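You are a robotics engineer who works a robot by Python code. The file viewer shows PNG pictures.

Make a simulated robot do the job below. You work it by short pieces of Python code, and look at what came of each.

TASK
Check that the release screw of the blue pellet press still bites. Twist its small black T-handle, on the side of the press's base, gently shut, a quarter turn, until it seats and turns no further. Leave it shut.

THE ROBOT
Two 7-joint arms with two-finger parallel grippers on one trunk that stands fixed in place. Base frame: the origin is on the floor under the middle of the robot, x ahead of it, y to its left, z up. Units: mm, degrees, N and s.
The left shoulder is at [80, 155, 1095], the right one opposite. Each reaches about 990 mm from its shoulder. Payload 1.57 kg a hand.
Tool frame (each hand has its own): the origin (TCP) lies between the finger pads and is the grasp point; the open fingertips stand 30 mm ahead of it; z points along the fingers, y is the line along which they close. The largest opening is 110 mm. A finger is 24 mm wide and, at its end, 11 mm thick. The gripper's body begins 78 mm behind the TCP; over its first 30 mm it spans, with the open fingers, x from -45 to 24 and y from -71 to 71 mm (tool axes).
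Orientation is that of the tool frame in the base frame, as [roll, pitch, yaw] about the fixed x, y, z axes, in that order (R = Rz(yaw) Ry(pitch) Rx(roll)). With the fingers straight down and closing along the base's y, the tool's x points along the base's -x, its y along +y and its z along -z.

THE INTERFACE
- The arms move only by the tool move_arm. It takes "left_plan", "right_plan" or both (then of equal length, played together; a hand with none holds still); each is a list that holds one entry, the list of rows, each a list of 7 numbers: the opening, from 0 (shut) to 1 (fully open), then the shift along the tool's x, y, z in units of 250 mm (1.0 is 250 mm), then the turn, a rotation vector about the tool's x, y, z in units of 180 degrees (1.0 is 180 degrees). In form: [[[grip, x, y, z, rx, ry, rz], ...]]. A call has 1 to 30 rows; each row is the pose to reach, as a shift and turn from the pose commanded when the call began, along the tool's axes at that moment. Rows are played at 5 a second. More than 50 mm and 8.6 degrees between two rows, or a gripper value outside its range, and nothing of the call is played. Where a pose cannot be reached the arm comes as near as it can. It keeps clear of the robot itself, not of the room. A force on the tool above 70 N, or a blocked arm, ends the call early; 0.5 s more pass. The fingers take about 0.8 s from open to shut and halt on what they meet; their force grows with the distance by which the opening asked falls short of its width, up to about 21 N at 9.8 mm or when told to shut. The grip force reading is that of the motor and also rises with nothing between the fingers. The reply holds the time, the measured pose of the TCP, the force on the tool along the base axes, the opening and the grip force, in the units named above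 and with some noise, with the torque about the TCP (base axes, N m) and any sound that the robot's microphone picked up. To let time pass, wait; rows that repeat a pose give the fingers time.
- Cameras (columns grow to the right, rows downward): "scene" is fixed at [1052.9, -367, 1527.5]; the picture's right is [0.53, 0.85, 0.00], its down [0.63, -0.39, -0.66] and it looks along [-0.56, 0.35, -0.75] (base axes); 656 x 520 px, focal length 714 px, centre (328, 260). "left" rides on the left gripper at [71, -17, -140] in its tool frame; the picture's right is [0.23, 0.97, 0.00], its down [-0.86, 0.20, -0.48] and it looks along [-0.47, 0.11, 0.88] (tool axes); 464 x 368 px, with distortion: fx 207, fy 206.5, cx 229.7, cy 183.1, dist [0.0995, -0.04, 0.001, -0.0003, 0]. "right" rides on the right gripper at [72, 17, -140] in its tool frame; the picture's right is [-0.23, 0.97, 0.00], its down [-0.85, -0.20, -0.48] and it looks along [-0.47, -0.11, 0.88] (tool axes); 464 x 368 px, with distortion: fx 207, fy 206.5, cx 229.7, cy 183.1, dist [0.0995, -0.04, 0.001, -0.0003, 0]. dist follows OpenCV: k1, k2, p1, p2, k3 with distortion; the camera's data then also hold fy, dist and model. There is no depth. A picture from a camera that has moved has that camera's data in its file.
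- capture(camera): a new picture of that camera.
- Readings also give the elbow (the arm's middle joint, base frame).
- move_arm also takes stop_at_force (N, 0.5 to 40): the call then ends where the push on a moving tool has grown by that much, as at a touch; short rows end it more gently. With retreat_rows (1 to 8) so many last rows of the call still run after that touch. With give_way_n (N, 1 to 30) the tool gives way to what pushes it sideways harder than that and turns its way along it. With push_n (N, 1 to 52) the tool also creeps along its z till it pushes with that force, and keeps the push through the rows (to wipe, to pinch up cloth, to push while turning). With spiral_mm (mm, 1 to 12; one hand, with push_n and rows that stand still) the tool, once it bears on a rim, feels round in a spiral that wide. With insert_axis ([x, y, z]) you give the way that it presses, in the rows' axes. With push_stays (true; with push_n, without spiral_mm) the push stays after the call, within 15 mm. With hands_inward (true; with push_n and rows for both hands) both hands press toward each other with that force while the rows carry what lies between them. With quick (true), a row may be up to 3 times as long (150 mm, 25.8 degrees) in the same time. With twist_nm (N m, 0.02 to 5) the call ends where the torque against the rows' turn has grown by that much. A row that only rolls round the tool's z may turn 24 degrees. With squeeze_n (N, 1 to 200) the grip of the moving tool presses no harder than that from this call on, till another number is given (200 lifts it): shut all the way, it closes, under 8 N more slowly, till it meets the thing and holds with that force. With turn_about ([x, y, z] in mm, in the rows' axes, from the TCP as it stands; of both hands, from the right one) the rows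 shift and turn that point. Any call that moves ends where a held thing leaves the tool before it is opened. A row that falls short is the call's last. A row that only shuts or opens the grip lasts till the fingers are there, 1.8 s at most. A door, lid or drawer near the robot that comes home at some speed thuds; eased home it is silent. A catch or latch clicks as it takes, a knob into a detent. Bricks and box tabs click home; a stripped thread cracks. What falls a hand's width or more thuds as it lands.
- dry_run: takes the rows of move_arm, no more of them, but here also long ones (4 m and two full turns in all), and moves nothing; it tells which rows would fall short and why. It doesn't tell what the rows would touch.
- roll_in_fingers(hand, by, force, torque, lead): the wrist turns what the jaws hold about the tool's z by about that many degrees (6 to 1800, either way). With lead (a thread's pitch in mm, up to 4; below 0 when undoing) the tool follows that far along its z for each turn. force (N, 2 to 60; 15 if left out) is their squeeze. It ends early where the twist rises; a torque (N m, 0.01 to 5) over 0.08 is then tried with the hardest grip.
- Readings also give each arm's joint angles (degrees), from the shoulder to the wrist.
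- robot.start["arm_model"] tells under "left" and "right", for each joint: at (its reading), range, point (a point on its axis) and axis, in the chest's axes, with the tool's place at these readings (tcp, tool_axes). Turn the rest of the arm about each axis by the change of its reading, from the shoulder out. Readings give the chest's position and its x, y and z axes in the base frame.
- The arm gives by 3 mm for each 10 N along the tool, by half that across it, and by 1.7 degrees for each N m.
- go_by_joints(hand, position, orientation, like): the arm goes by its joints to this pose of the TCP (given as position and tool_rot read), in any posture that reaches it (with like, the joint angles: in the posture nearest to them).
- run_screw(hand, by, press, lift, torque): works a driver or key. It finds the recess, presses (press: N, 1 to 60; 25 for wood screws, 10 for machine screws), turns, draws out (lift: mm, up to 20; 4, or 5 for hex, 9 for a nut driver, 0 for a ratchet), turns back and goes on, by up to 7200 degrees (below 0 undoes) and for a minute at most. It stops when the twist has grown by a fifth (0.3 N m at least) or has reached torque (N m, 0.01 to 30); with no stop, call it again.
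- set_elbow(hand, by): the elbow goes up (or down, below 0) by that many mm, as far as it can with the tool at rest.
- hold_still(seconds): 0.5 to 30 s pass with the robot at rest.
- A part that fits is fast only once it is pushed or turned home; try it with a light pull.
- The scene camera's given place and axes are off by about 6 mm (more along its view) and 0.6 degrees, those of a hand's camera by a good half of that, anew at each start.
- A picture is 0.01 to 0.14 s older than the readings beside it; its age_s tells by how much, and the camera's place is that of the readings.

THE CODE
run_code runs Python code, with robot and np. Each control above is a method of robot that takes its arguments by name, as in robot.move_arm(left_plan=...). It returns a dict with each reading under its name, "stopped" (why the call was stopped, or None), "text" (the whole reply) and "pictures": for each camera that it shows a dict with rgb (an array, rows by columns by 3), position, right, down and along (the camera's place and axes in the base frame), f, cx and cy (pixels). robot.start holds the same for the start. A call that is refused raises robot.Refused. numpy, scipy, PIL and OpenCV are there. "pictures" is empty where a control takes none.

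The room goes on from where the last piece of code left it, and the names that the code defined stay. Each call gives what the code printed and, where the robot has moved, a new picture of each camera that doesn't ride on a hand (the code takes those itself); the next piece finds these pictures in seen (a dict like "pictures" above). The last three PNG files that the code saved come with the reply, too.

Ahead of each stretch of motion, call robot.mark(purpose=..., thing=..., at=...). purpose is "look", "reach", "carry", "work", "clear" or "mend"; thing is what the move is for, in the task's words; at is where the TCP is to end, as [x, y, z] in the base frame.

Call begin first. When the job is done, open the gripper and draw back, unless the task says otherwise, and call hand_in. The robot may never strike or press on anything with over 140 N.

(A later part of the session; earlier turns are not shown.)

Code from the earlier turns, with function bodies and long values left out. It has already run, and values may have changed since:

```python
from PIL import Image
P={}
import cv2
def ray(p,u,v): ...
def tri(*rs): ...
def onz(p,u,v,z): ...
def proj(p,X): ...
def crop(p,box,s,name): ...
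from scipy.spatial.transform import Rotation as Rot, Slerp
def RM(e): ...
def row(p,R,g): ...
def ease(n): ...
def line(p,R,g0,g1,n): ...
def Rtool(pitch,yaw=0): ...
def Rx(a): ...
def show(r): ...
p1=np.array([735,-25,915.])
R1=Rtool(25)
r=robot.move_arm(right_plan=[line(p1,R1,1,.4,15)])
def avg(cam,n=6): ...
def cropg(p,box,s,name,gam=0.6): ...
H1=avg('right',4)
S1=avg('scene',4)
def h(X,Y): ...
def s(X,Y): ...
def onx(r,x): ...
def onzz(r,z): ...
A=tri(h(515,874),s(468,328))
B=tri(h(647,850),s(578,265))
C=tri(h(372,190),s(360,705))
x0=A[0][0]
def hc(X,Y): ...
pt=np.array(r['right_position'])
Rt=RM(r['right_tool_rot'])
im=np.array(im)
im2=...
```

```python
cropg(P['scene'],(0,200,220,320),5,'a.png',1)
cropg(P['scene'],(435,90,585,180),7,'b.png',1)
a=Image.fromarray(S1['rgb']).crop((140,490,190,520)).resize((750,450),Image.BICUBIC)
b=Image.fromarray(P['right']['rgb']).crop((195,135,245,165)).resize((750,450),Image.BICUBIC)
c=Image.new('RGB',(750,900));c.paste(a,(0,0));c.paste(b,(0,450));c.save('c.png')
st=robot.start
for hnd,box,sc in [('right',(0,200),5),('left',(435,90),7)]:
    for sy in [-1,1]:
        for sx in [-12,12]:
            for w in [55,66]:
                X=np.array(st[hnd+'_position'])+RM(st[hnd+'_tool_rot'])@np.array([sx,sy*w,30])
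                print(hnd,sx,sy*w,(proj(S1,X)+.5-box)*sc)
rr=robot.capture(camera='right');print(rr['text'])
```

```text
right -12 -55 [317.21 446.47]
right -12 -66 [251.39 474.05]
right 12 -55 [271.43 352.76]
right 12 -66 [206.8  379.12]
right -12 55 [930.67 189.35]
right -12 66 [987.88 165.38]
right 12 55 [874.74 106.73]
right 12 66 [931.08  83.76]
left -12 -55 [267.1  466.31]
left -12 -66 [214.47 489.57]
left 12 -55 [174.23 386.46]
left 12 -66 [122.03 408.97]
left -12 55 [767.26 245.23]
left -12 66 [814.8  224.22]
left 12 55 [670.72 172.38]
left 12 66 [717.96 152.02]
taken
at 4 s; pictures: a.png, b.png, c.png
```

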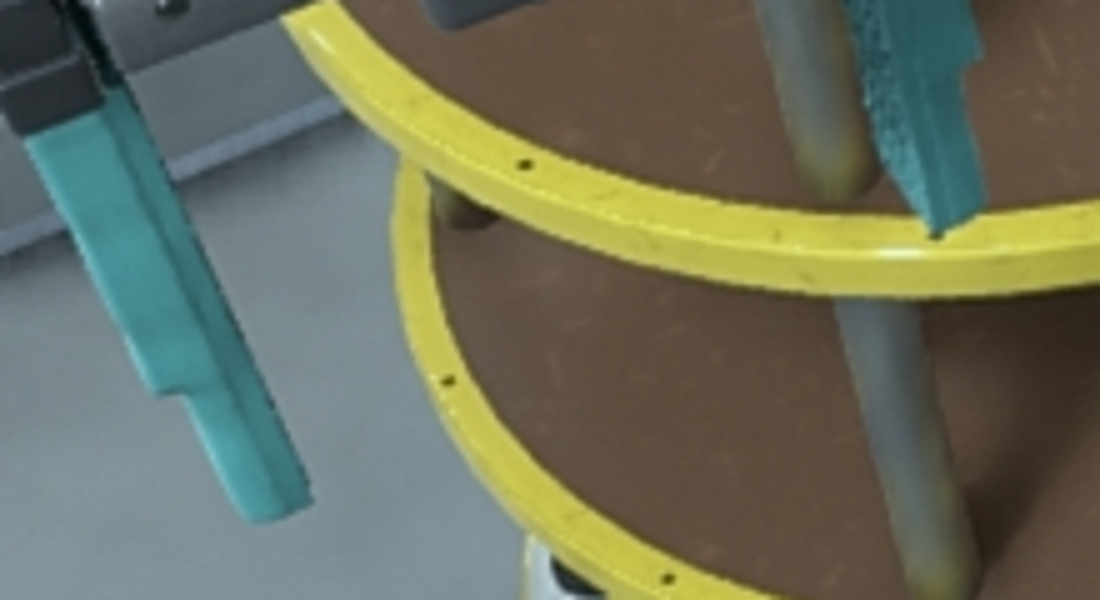

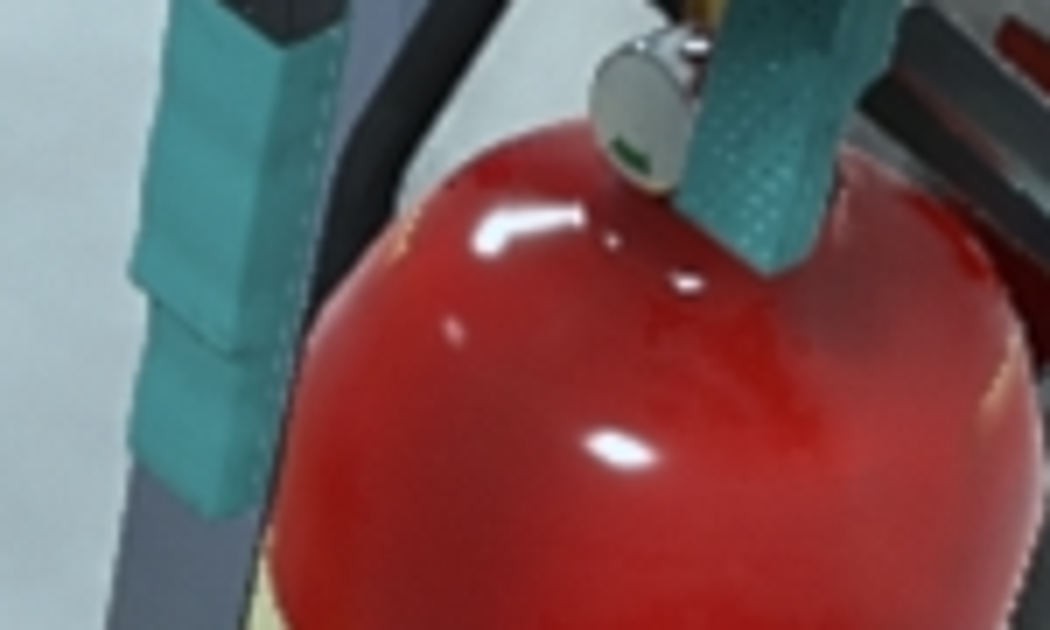

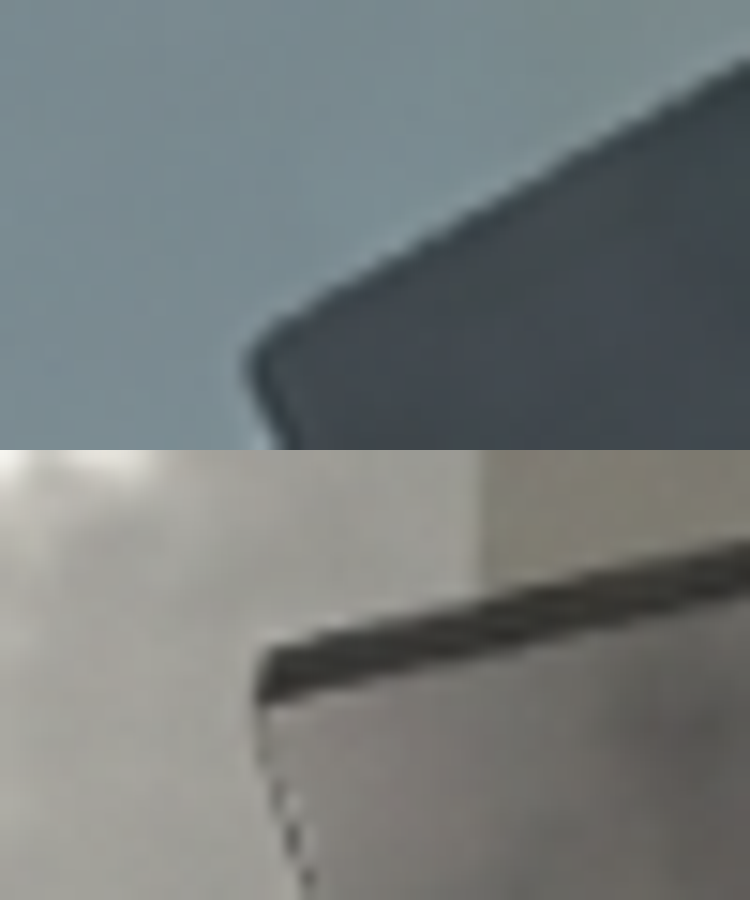

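```python
from scipy.optimize import least_squares
def adj(p,d):
    Rc=np.column_stack([p['right'],p['down'],p['along']]);Rn=Rc@Rot.from_rotvec(np.radians(d[3:6])).as_matrix()
    q=dict(p);q['position']=p['position']+Rc@d[:3];q['right'],q['down'],q['along']=Rn.T
    return q
def px(X,Y,box,sc): return np.array([box[0]+X/sc-.5,box[1]+Y/sc-.5])
def tp(p,e,v): return np.array(p)+RM(e)@np.array(v,float)
r0=(st['right_position'],st['right_tool_rot']);l0=(st['left_position'],st['left_tool_rot']);r1=(r['right_position'],r['right_tool_rot'])
known=[('S',tp(*r0,[-12,-55,30]),px(315,502,(0,200),5)),('S',tp(*r0,[-12,55,30]),px(933,238,(0,200),5)),('S',tp(*r0,[12,55,30]),px(878,158,(0,200),5)),
('S',tp(*l0,[-12,55,30]),px(768,277,(435,90),7)),('S',tp(*l0,[12,55,30]),px(672,204,(435,90),7)),('S',tp(*l0,[-12,-55,30]),px(268,498,(435,90),7)),
('S',tp(*r1,[-12,-21.65,30]),px(588,870,(330,190),5)),('S',tp(*r1,[12,21.65,30]),px(710,798,(330,190),5)),
('H',tp(*r1,[12,-21.65,30]),px(281,321,(160,110),7)),('H',tp(*r1,[-12,-21.65,30]),px(332,487,(160,110),7)),
('H',tp(*r1,[12,21.65,30]),px(634,242,(160,110),7)),('H',tp(*r1,[-12,21.65,30]),px(662,420,(160,110),7))]
hb=(180,85);sb=(440,350)
shared=[[('H',px(515,874,hb,10)),('S',px(468,328,sb,10))],[('H',px(647,850,hb,10)),('S',px(578,265,sb,10))],[('H',px(372,190,hb,10)),('S',px(360,705,sb,10))],
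[('H0',px(255,258,(195,135),15)),('S',px(240,355,(140,490),15))]]
def cams(x): return {'S':adj(S1,x[:6]),'H':adj(H1,x[6:12]),'H0':adj(P['right'],x[6:12])}
def res(x):
    c=cams(x);o=list(x[:12]/np.array([4,4,6,.4,.4,.4,2,2,3,.25,.25,.25]))
    for k,X,u in known: o+=list((proj(c[k],X)-u)/1.0)
    for i,sh in enumerate(shared):
        for k,u in sh: o+=list((proj(c[k],x[12+3*i:15+3*i])-u)/.7)
    return np.array(o)
x0=np.r_[np.zeros(12),A[0],B[0],C[0],693,-362,770]
sol=least_squares(res,x0);print(sol.x[:12],sol.x[12:].reshape(-1,3),sol.fun,sep='\n')
print(np.sqrt(np.diag(np.linalg.inv(sol.jac.T@sol.jac)))[12:])
c=cams(sol.x);xf=sol.x[12];zt=sol.x[23]
def h(X,Y): return ray(c['H'],*px(X,Y,hb,10))
def s(X,Y): return ray(c['S'],*px(X,Y,sb,10))
def hc(X,Y): return ray(c['H'],*px(X,Y,(120,20),4))
for z in [895,900,905,910,915]: print(z,onz(c['H0'],423,207.5,z),onz(c['S'],467,451,z))
for x in [845,850,855]: print(x,onx(hc(355,612),x),onx(hc(78,323),x),onx(hc(1070,54),x),onx(ray(c['H0'],397,177.5),x))
for x in [812,820,830,840,848]: print(x,onx(h(482,335),x),onx(s(490,700),x),onx(s(592,805),x))
print(onz(c['S'],422,362,zt),onz(c['H0'],463,93,zt))
# gripper body's half width from the hand picture: rail corners at tool x=+?,z=-78
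Rt=RM(r1[1])
for u in [(72,249),(375,192)]:
    o,d=ray(c['H'],*u);o=Rt.T@(o-r1[0]);d=Rt.T@d;print(o+d*(-78-o[2])/d[2])
```

```text
[-0.04 -6.39  2.2   0.11 -0.05  0.41  1.3   1.42  2.05 -0.07  0.13 -0.01]
[[ 804.18  -27.09  913.43]
 [ 804.49  -12.76  913.67]
 [ 804.99  -27.43  839.29]
 [ 691.28 -360.19  788.59]]
[-0.01 -1.6   0.37  0.28 -0.12  1.03  0.65  0.71  0.68 -0.26  0.51 -0.02
  0.42  0.11 -0.4  -0.06 -0.73 -0.71  0.11  0.32 -0.09  0.34  0.16  1.16
  0.71 -0.89 -0.32 -0.07  0.26 -0.11  0.69  0.22 -0.58  0.22  0.21  0.13
  0.01  0.   -0.01  0.01 -0.3  -0.1   0.22 -0.19 -0.09 -0.02  0.09 -0.05
  0.36 -0.02 -0.16  0.03]
[0.99 0.71 0.86 0.98 0.71 0.84 0.97 0.73 0.95 1.4  1.02 3.05]
895 [861.63  26.89 895.  ] [845.89 -83.09 895.  ]
900 [857.    22.43 900.  ] [847.48 -85.3  900.  ]
905 [852.36  17.96 905.  ] [849.07 -87.5  905.  ]
910 [847.73  13.5  910.  ] [850.65 -89.71 910.  ]
915 [843.1    9.04 915.  ] [852.24 -91.92 915.  ]
845 [845.   -59.94 908.18] [ 845.   -127.38  800.57] [845.   167.96 799.47] [845.    38.39 803.91]
850 [850.   -60.94 908.07] [ 850.   -129.65  798.44] [850.   171.25 797.33] [850.    43.66 796.73]
855 [855.   -61.94 907.97] [ 855.   -131.91  796.32] [855.   174.54 795.18] [855.    48.93 789.55]
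812 [812.   -19.33 854.72] [812.   -15.26 839.29] [812.    10.15 790.9 ]
820 [820.   -19.75 852.7 ] [820.   -27.1  862.75] [820.    -2.55 816.  ]
830 [830.   -20.28 850.16] [830.   -41.89 892.07] [830.   -18.42 847.38]
840 [840.   -20.81 847.63] [840.   -56.68 921.4 ] [840.   -34.29 878.76]
848 [848.   -21.23 845.61] [848.   -68.52 944.85] [848.   -46.99 903.86]
[690.16  -6.67 788.59] [689.37 144.19 788.59]
[ 22.73 -54.5  -78.  ]
[ 23.05  55.95 -78.  ]
at 4 s; pictures: none, as the robot has not moved
```

```python
cmd={'p':np.array([734.4,-24.7,917.3]),'R':R1}
ax=np.array([808.5,-20,850.]);gp=np.array([808.5,-20,890.])
R2=Rtool(12,-10);p2=gp-17*R2[:,2]
print(p2)
rows=line(p2,R2,.4,.36,8)
print(robot.dry_run(right_plan=[rows+[row(ax+Rx(a)@(p2-ax),Rx(a)@R2,0.14) for a in range(10,111,10)]])['text'])
pts={'tip':[[sx,sy,30] for sx in(-12,12) for sy in(-31,31)],'rail':[[sx,sy,z] for sx in(-24,24) for sy in(-56,56) for z in(-78,-98)],'body':[[sx,sy,z] for sx in(-36,36) for sy in(-63,63) for z in(-98,-135)],'cam':[[sx,sy,z] for sx in(50,100) for sy in(-15,50) for z in(-120,-170)]}
for a in [0,30,60,80,90,100]:
    Ra=Rx(a)@R2;pa=ax+Rx(a)@(p2-ax)
    print(a,{k:(round(float((pa+np.array(v)@Ra.T)[:,2].min())),round(float((pa+np.array(v)@Ra.T)[:,0].max()))) for k,v in pts.items()},pa-243*Ra[:,2])
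```

```text
[792.12 -17.11 893.53]
every row is in reach
0 {'tip': (876, 829), 'rail': (886, 732), 'body': (879, 716), 'cam': (821, 675)} [558.05  24.16 944.06]
30 {'tip': (856, 829), 'rail': (862, 732), 'body': (854, 716), 'cam': (831, 675)} [558.05 -28.78 953.54]
60 {'tip': (835, 829), 'rail': (835, 732), 'body': (829, 716), 'cam': (846, 675)} [558.05 -79.37 935.27]
80 {'tip': (823, 829), 'rail': (819, 732), 'body': (814, 716), 'cam': (857, 675)} [ 558.05 -104.96  909.82]
90 {'tip': (817, 829), 'rail': (810, 732), 'body': (806, 716), 'cam': (860, 675)} [ 558.05 -114.06  894.16]
100 {'tip': (809, 829), 'rail': (796, 732), 'body': (790, 716), 'cam': (857, 675)} [ 558.05 -120.3   877.16]
at 4 s; pictures: scene
```

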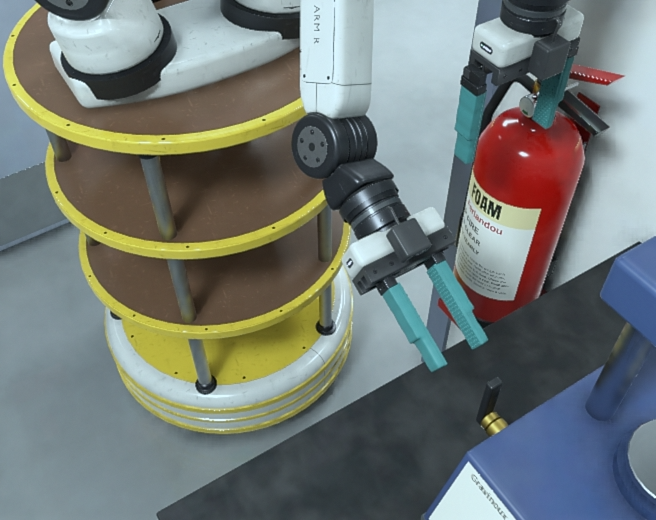

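```python
R2=Rtool(10,-10);gp=np.array([808.5,-20,888.]);p2=gp-17*R2[:,2]
robot.mark(purpose='reach',thing="release screw's black T-handle",at=p2.tolist())
r=robot.move_arm(right_plan=[line(p2,R2,.4,.4,8)],stop_at_force=10)
show(r)
if not r['stopped']: cmd={'p':p2,'R':R2}
H2=avg('right',4);S2=avg('scene',3)
cropg(H2,(170,90,310,220),7,'a.png');cropg(S2,(420,320,560,460),7,'b.png')
```

```text
stopped None
clock 7.4
right_position [793.1, -17.1, 890.2]
right_tool_rot [179.8, 79.9, 169.6]
right_wrist_force [0.4, 0.7, -0.3]
right_ft_torque [0.03, 0.04, -0.03]
right_opening 43.3
right_grip_force 0.0
right_joint angles [-51.8, 77.8, -46.0, 100.9, 39.3, -45.1, 21.0]
right_elbow [343.6, 122.9, 1197.0]
at 7 s; pictures: scene, a.png, b.png
```

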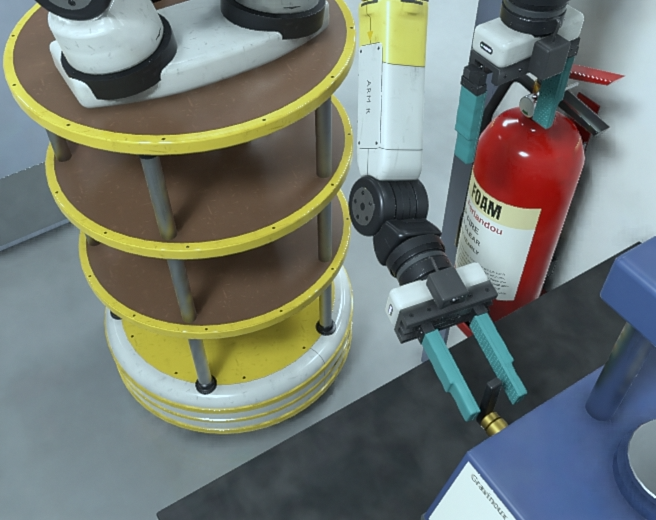

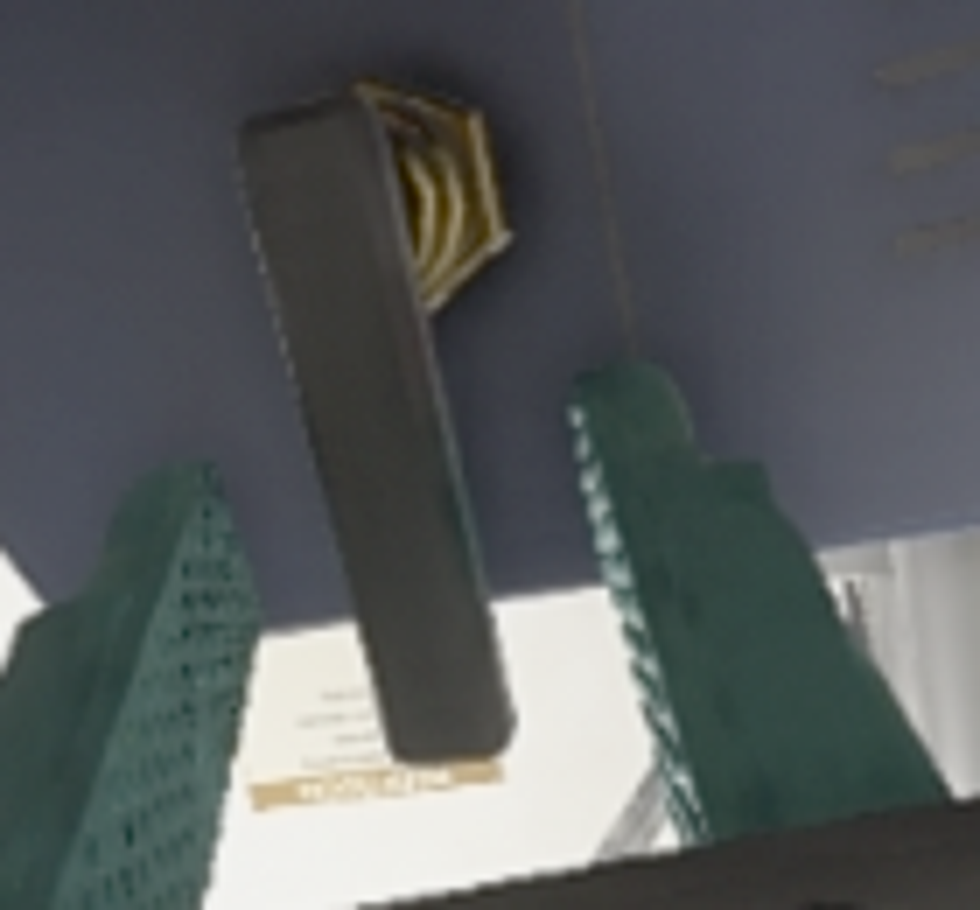

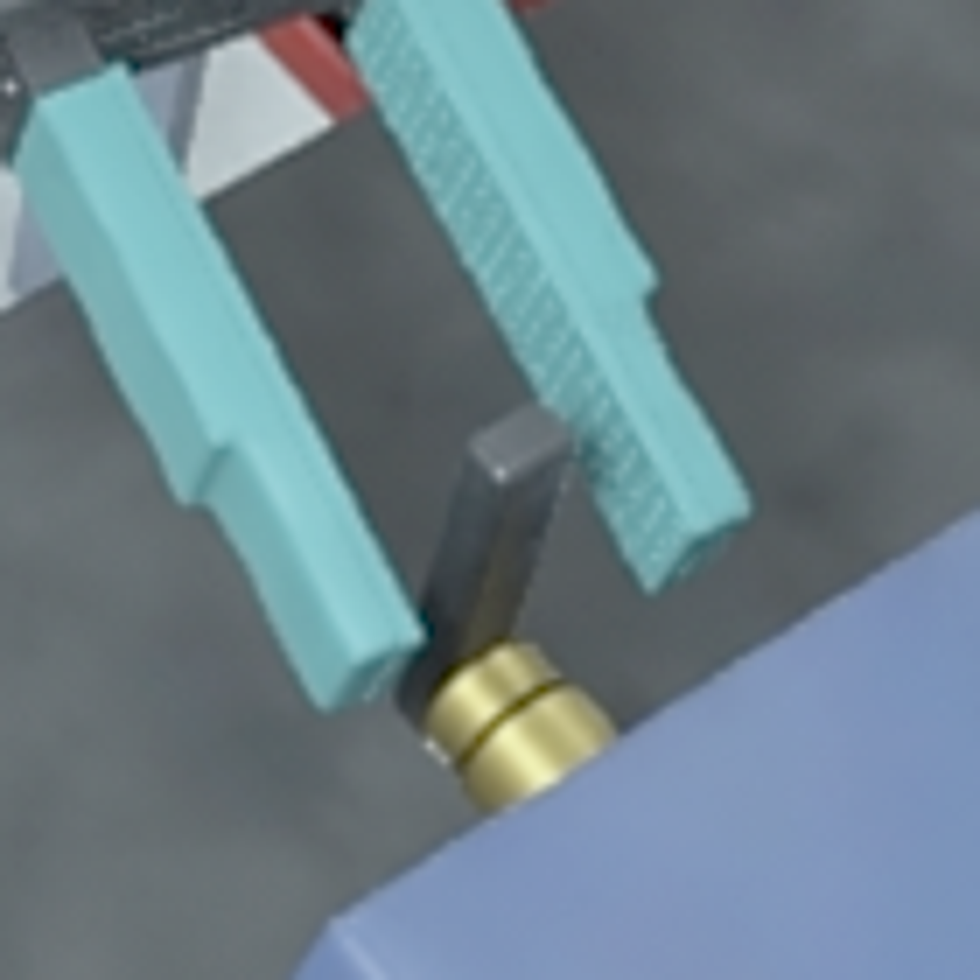

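```python
Hc=adj(H2,sol.x[6:12]);print(Hc['position'])
def h2(X,Y): return ray(Hc,*px(X,Y,(170,90),7))
for q in [(392,765),(510,752),(235,122),(362,92)]: print(onx(h2(*q),804.5))
for x in [840,845,850]: print(x,[onx(h2(*q),x) for q in [(362,82),(480,113),(512,238),(394,207)]])
print(onx(h2(435,200),815),onx(h2(462,195),825))
print(tri(h2(392,765),h(515,874),s(468,328)),tri(h2(235,122),h(372,190),s(360,705)),tri(h2(512,238),h(612,388)))
crop(H2,(0,0,464,368),2,'right.png')
```

```text
[648.54  25.88 848.03]
[804.5  -27.78 913.83]
[804.5  -12.95 914.05]
[804.5  -26.94 838.88]
[804.5  -12.87 839.16]
840 [array([840.  , -21.4 , 836.03]), array([840.  ,  -7.56, 842.89]), array([840.  ,  -6.64, 858.23]), array([840.  , -20.88, 851.26])]
845 [array([845.  , -22.64, 835.72]), array([845.  ,  -8.43, 842.76]), array([845.  ,  -7.49, 858.49]), array([845.  , -22.1 , 851.34])]
850 [array([850.  , -23.87, 835.4 ]), array([850.  ,  -9.3 , 842.63]), array([850.  ,  -8.33, 858.76]), array([850.  , -23.32, 851.42])]
[815.   -10.02 851.12] [825.    -8.9  851.46]
(array([804.09, -27.27, 913.53]), [0.3553221927341584, 0.2106839506508612, 0.18095163941441922]) (array([805.  , -27.29, 839.08]), [0.28010700975954766, 0.2513031469524522, 0.1484374762313135]) (array([837.58,  -6.35, 858.02]), [0.1435774765296118, 0.14357747652972597])
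at 7 s; pictures: right.png
```

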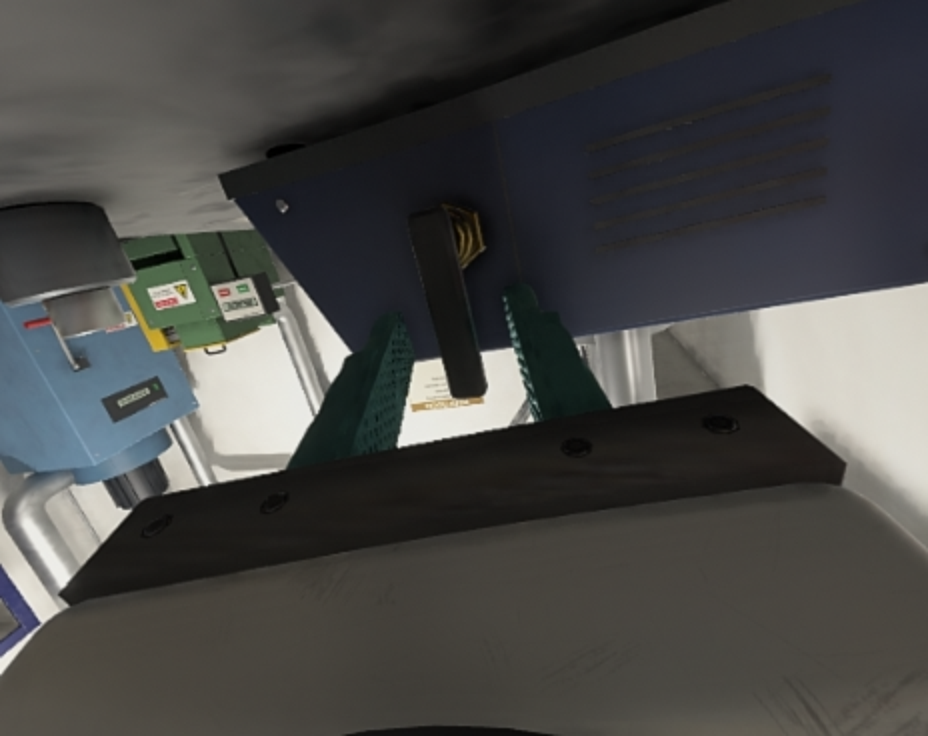

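```python
robot.mark(purpose='reach',thing="release screw's black T-handle",at=p2.tolist())
r=robot.move_arm(right_plan=[[[0,0,0,0,0,0,0]]],squeeze_n=18)
show(r)
H3=avg('right',2);cropg(H3,(170,90,310,220),6,'a.png')
ax=np.array([808.5,-20.2,851.])
print(robot.dry_run(right_plan=[[row(ax+Rx(a)@(p2-ax),Rx(a)@R2,0) for a in range(5,101,5)]])['text'])
```

```text
stopped None
clock 8.6
right_position [792.9, -17.5, 890.4]
right_tool_rot [-179.9, 79.9, 169.9]
right_wrist_force [1.5, -2.0, 0.4]
right_ft_torque [0.09, -0.05, 0.02]
right_opening 17.4
right_grip_force 13.2
right_joint angles [-51.8, 77.7, -46.0, 101.0, 39.1, -45.0, 21.0]
right_elbow [345.7, 118.9, 1199.0]
every row is in reach
at 9 s; pictures: scene, a.png
```

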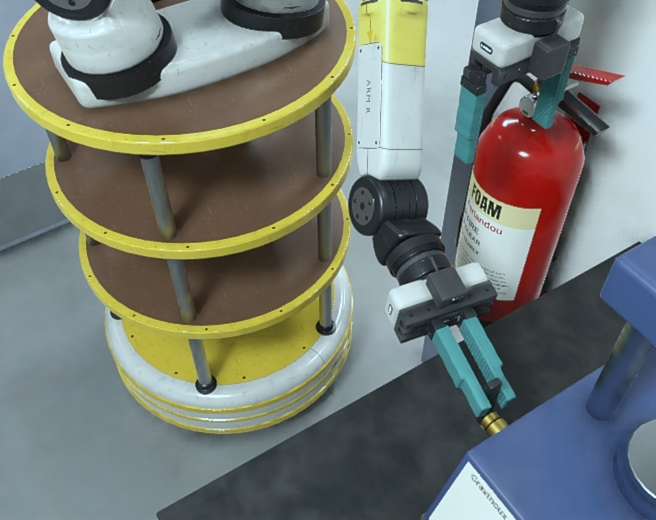

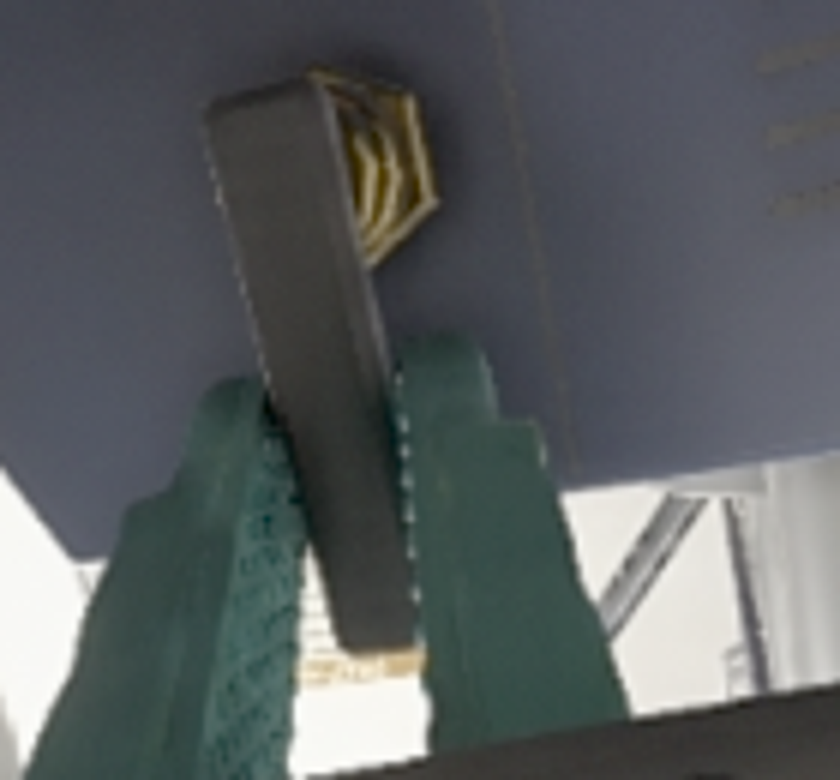

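```python
pg=np.array([792.7,-17.2,890.4]);cmd={'p':pg,'R':R2}
def state(r):
    Rm=RM(r['right_tool_rot']);p=np.array(r['right_position']);F=np.array(r['right_wrist_force']);T=np.array(r['right_ft_torque'])
    rv=np.degrees(Rot.from_matrix(Rm@R2.T).as_rotvec())
    print('turned',rv,'torque about screw',(T+np.cross((p-ax)/1000,F))[0],'pos err',p-(ax+Rx(rv[0])@(pg-ax)))
    return rv[0]
def turn_rows(angs):
    u=R2.T@np.array([1.,0,0])
    return [[0,0,0,0]+[float(x) for x in u*a/180] for a in angs]
about=(R2.T@(ax-pg)).tolist()
robot.mark(purpose='work',thing="release screw's black T-handle",at=(ax+Rx(90)@(pg-ax)).tolist())
angs=[1.5,4,8]+list(range(13,79,5))+[81]
r=robot.move_arm(right_plan=[turn_rows(angs)],turn_about=about,twist_nm=0.6,stop_at_force=15)
print(r['text']);a1=state(r)
H4=avg('right',2);cropg(H4,(0,0,464,368),2,'a.png')
```

```text
clock: 12.6
left_position: [591.9, 163.2, 1026.7]
left_tool_rot: [180.0, -0.1, 180.0]
left_wrist_force: [0.6, -0.2, -0.6]
left_ft_torque: [-0.01, -0.01, -0.02]
left_opening: 110.3
left_grip_force: 0.1
left_joint angles: [-6.5, 24.8, -5.5, 99.6, -8.3, 56.1, 6.1]
left_elbow: [279.2, 192.3, 1435.7]
right_position: [792.2, -60.9, 858.2]
right_tool_rot: [101.2, 7.2, 99.9]
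right_wrist_force: [1.5, -0.9, 0.0]
right_ft_torque: [-0.24, -0.18, -0.03]
right_opening: 16.9
right_grip_force: 18.1
right_joint angles: [-16.4, 65.2, -15.9, 105.2, -0.2, -67.1, 88.1]
right_elbow: [438.6, -82.9, 1238.5]
right joints allow a turn about the tool's z of: [200.0, -340.0]
chest position: [84.0, -0.3, 1094.9]
chest axes: [[1.0, 0.0, -0.004], [0.0, 1.0, -0.0002], [0.004, 0.0002, 1.0]]
turned [80.97 -0.17  0.14] torque about screw -0.23351999999999995 pos err [-0.5  -2.26 -1.94]
at 13 s; pictures: scene, a.png
```

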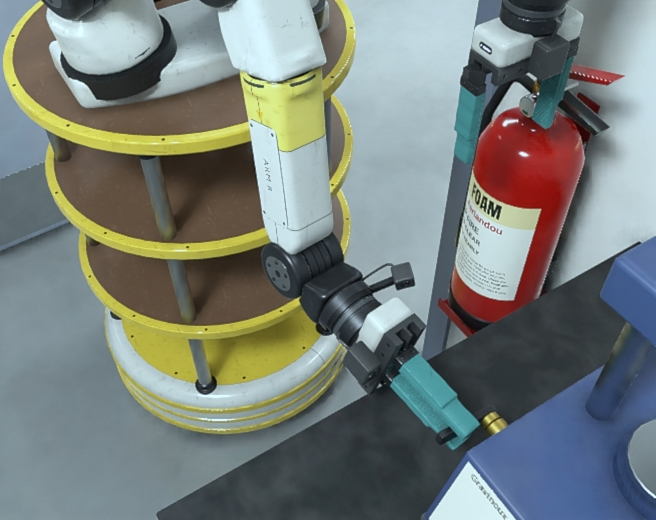

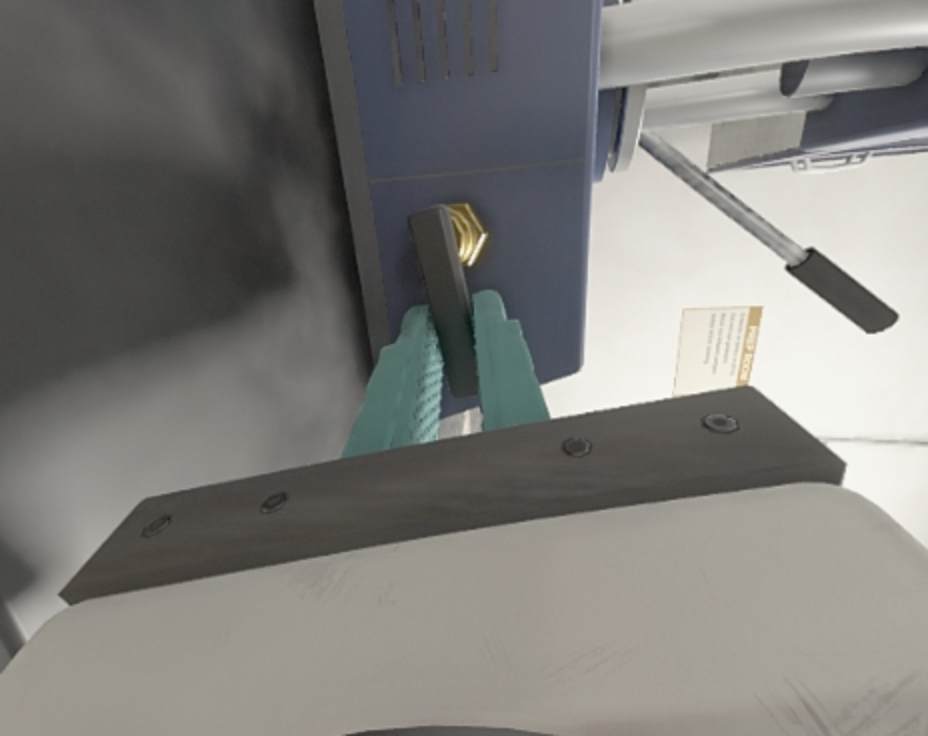

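```python
robot.mark(purpose='work',thing="release screw's black T-handle",at=(ax+Rx(91)@(pg-ax)).tolist())
r=robot.move_arm(right_plan=[turn_rows([2,4,5.5,7,8,9,10,11,12,13,14,15,16])],turn_about=about,twist_nm=0.3,stop_at_force=8)
print(r['text']);a2=state(r)
H5=avg('right',3);cropg(H5,(0,0,464,368),2,'a.png')
```

```text
clock: 15.0
left_position: [592.0, 163.2, 1026.6]
left_tool_rot: [180.0, -0.1, 180.0]
left_wrist_force: [-0.1, -0.4, 0.2]
left_ft_torque: [0.0, 0.0, 0.0]
left_opening: 110.3
left_grip_force: 0.1
left_joint angles: [-6.5, 24.8, -5.5, 99.6, -8.3, 56.1, 6.2]
left_elbow: [279.2, 192.3, 1435.7]
right_position: [791.8, -61.6, 853.0]
right_tool_rot: [99.3, -2.1, 100.1]
right_wrist_force: [0.7, 0.3, -0.4]
right_ft_torque: [-0.31, -0.03, 0.1]
right_opening: 17.0
right_grip_force: 18.0
right_joint angles: [-12.2, 66.3, -12.3, 104.2, -3.9, -70.0, 95.1]
right_elbow: [449.2, -105.2, 1228.2]
right joints allow a turn about the tool's z of: [190.0, -350.0]
chest position: [83.9, -0.1, 1095.0]
chest axes: [[1.0, 0.0, -0.0039], [0.0, 1.0, -0.0003], [0.0039, 0.0003, 1.0]]
stopped in row 9 (right hand): the torque grew by the amount asked; the commanded pose is now the measured one
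turned [90.46 -0.19  0.56] torque about screw -0.29403999999999997 pos err [-0.9  -1.98 -0.68]
at 15 s; pictures: scene, a.png
```

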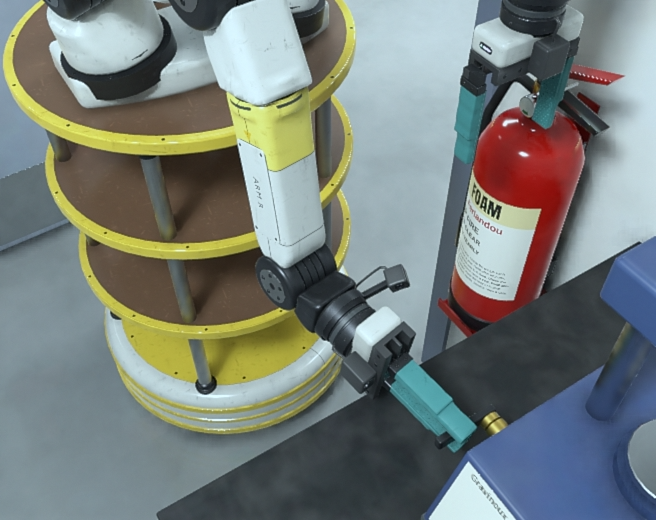

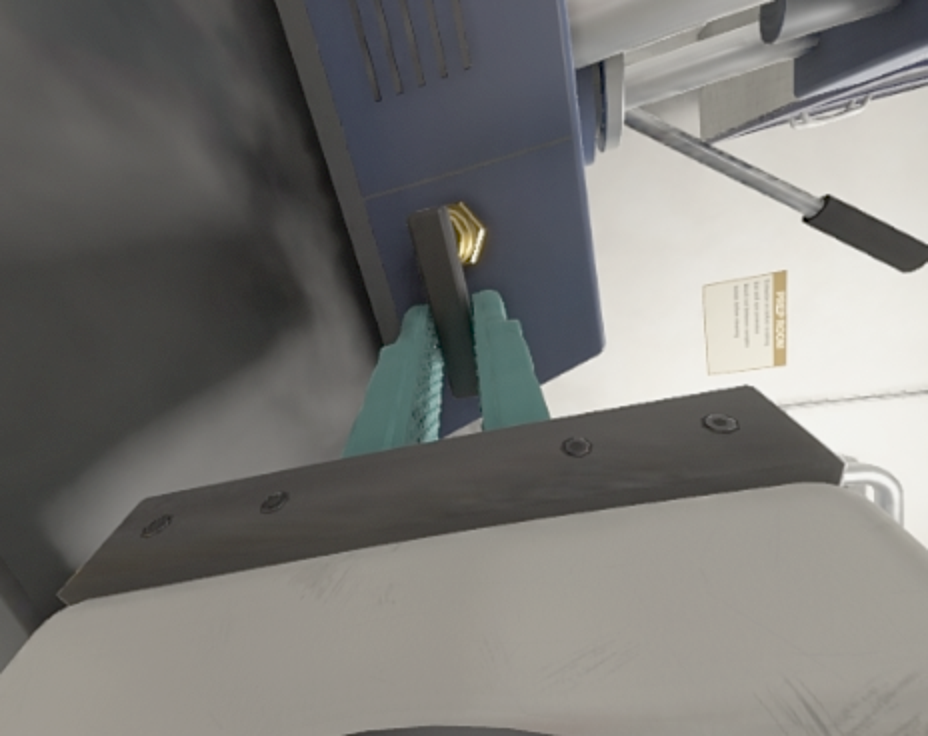

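```python
def rect(p,x,name,y0=-100,y1=20,z0=815,z1=925,k=8):
    ys=np.arange(y1,y0,-1/k);zs=np.arange(z1,z0,-1/k)
    Y,Z=np.meshgrid(ys,zs);X=np.stack([np.full_like(Y,x),Y,Z],-1).reshape(-1,3)-p['position']
    cc=np.stack([X@p['right'],X@p['down'],X@p['along']],-1)
    K=np.array([[p['f'],0,p['cx']],[0,p['fy'],p['cy']],[0,0,1]])
    uv=cv2.projectPoints(cc,np.zeros(3),np.zeros(3),K,np.array(p['dist']))[0].reshape(*Y.shape,2).astype(np.float32)
    im=cv2.remap((255*(p['rgb']/255.)**.7).astype(np.uint8),uv[...,0],uv[...,1],cv2.INTER_CUBIC)
    for z in [843.5,858.5]: im[int((z1-z)*k),::6]=[255,0,0]
    for y in [-27.7,-12.7]: im[::6,int((y1-y)*k)]=[255,0,0]
    Image.fromarray(im).save(name)
rect(adj(H2,sol.x[6:12]),804.5,'a.png',k=6);rect(adj(H5,sol.x[6:12]),804.5,'b.png',k=6)
```

```text
at 15 s; pictures: a.png, b.png
```

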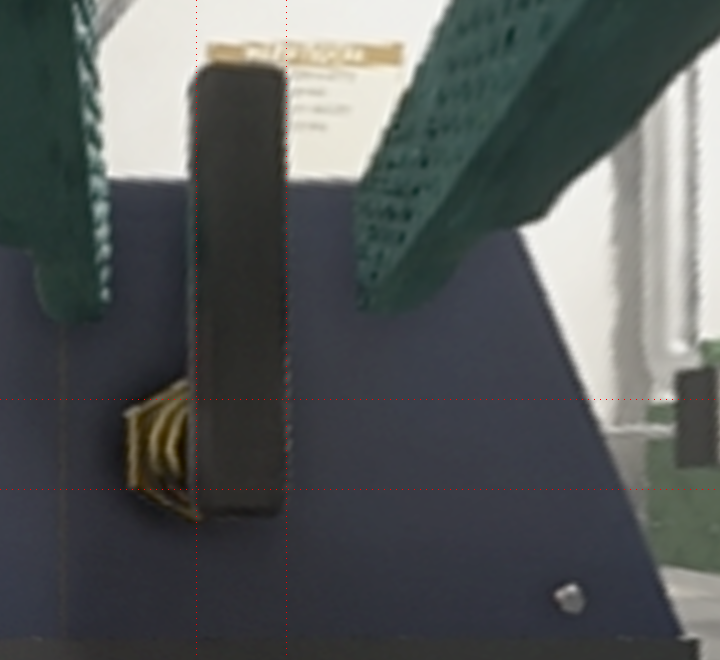

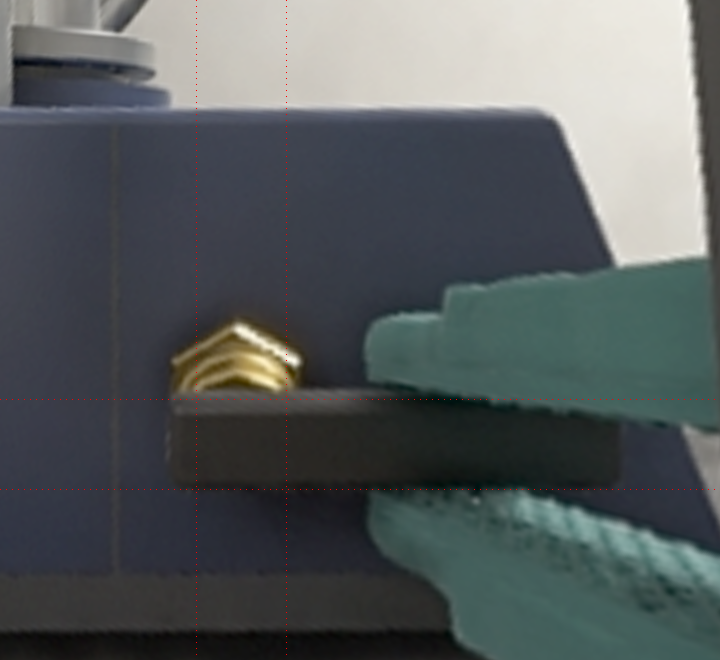

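```python
cmd={'p':np.array(r['right_position']),'R':RM(r['right_tool_rot'])}
Rn=cmd['R'];p0=cmd['p']
rows=[row(p0,Rn,.4)]
for sft in ease(9):
    late=max(0,(sft-.35)/.65)
    pe=p0-130*sft*Rn[:,2]+np.array([0,0,40*late**1.5])
    rows.append(row(pe,Rn,min(1,.4+.6*late)))
print(robot.dry_run(right_plan=[rows])['text'])
robot.mark(purpose='clear',thing="release screw's black T-handle",at=pe.tolist())
r=robot.move_arm(right_plan=[rows]);print(r['text'])
H6=avg('right',3);cropg(H6,(0,0,464,368),2,'a.png',.8);rect(adj(H6,sol.x[6:12]),804.5,'b.png',k=6)
```

```text
every row is in reach
clock: 17.7
left_position: [592.1, 163.1, 1026.6]
left_tool_rot: [180.0, -0.1, 180.0]
left_wrist_force: [-1.2, 0.3, 0.2]
left_ft_torque: [0.02, -0.02, 0.02]
left_opening: 110.3
left_grip_force: 0.1
left_joint angles: [-6.5, 24.9, -5.5, 99.5, -8.3, 56.2, 6.1]
left_elbow: [281.1, 189.2, 1432.7]
right_position: [666.3, -83.9, 913.8]
right_tool_rot: [99.4, -2.7, 99.9]
right_wrist_force: [0.3, 0.0, -0.5]
right_ft_torque: [-0.03, -0.01, 0.01]
right_opening: 109.7
right_grip_force: 0.1
right_joint angles: [-13.1, 53.7, -13.2, 131.6, -5.6, -84.5, 93.9]
right_elbow: [411.0, -121.3, 1305.3]
right joints allow a turn about the tool's z of: [190.0, -360.0]
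chest position: [83.5, -0.3, 1095.0]
chest axes: [[1.0, 0.0, -0.0035], [0.0, 1.0, -0.0002], [0.0035, 0.0002, 1.0]]
at 18 s; pictures: scene, a.png, b.png
```

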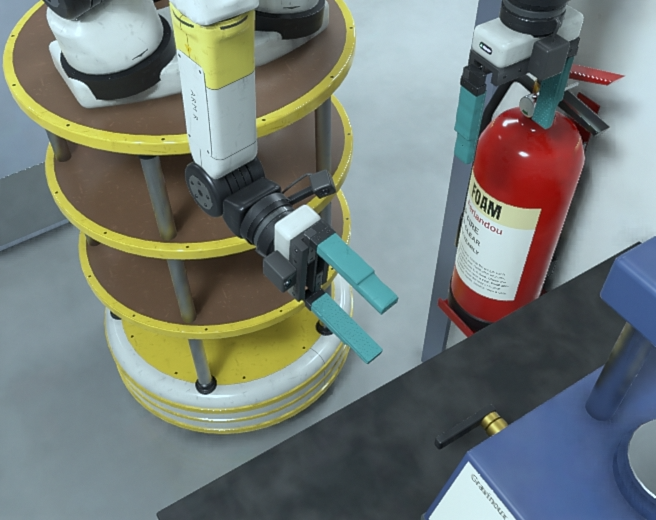

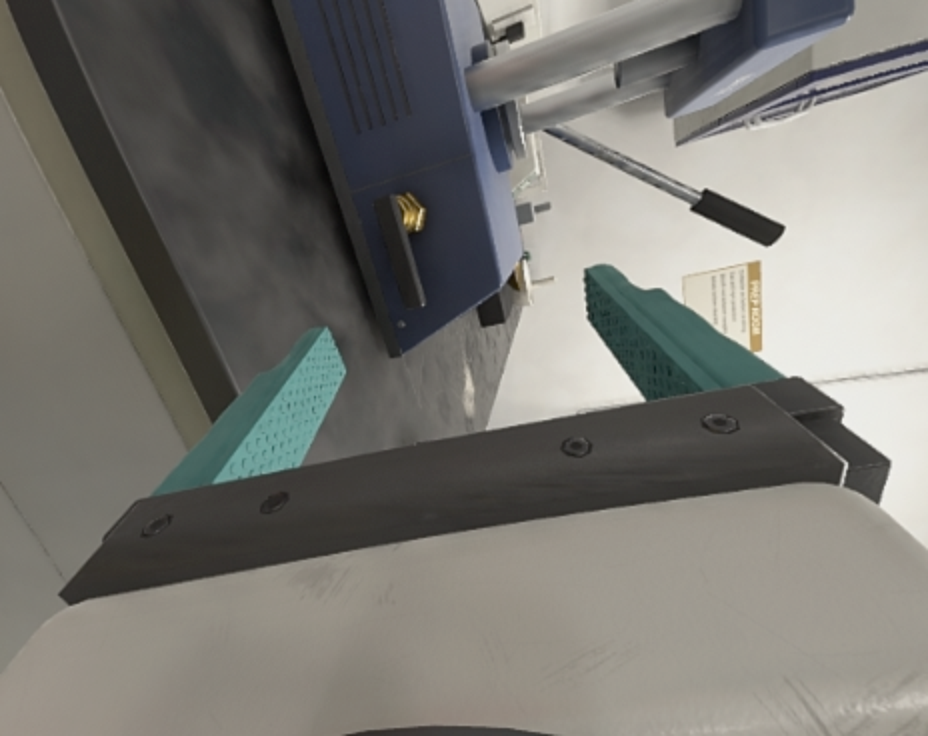

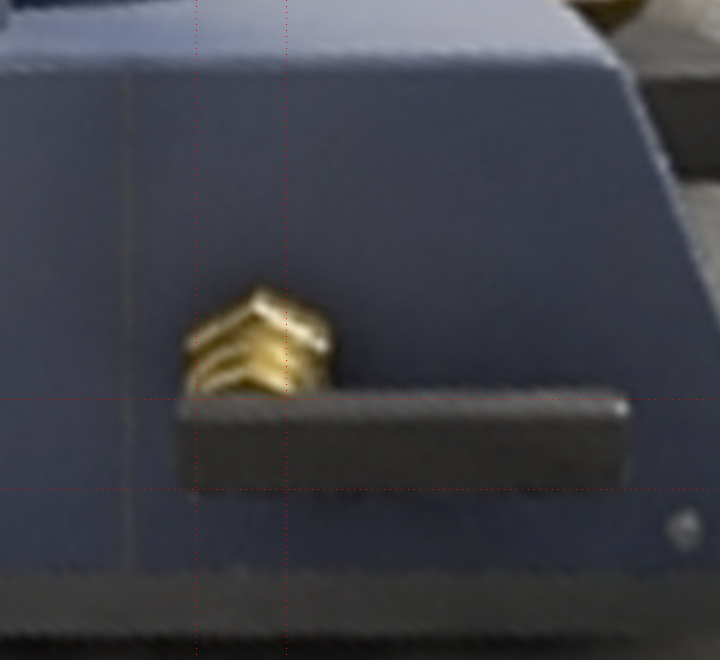

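Request:
hand_in()

```text
Handed in.
```

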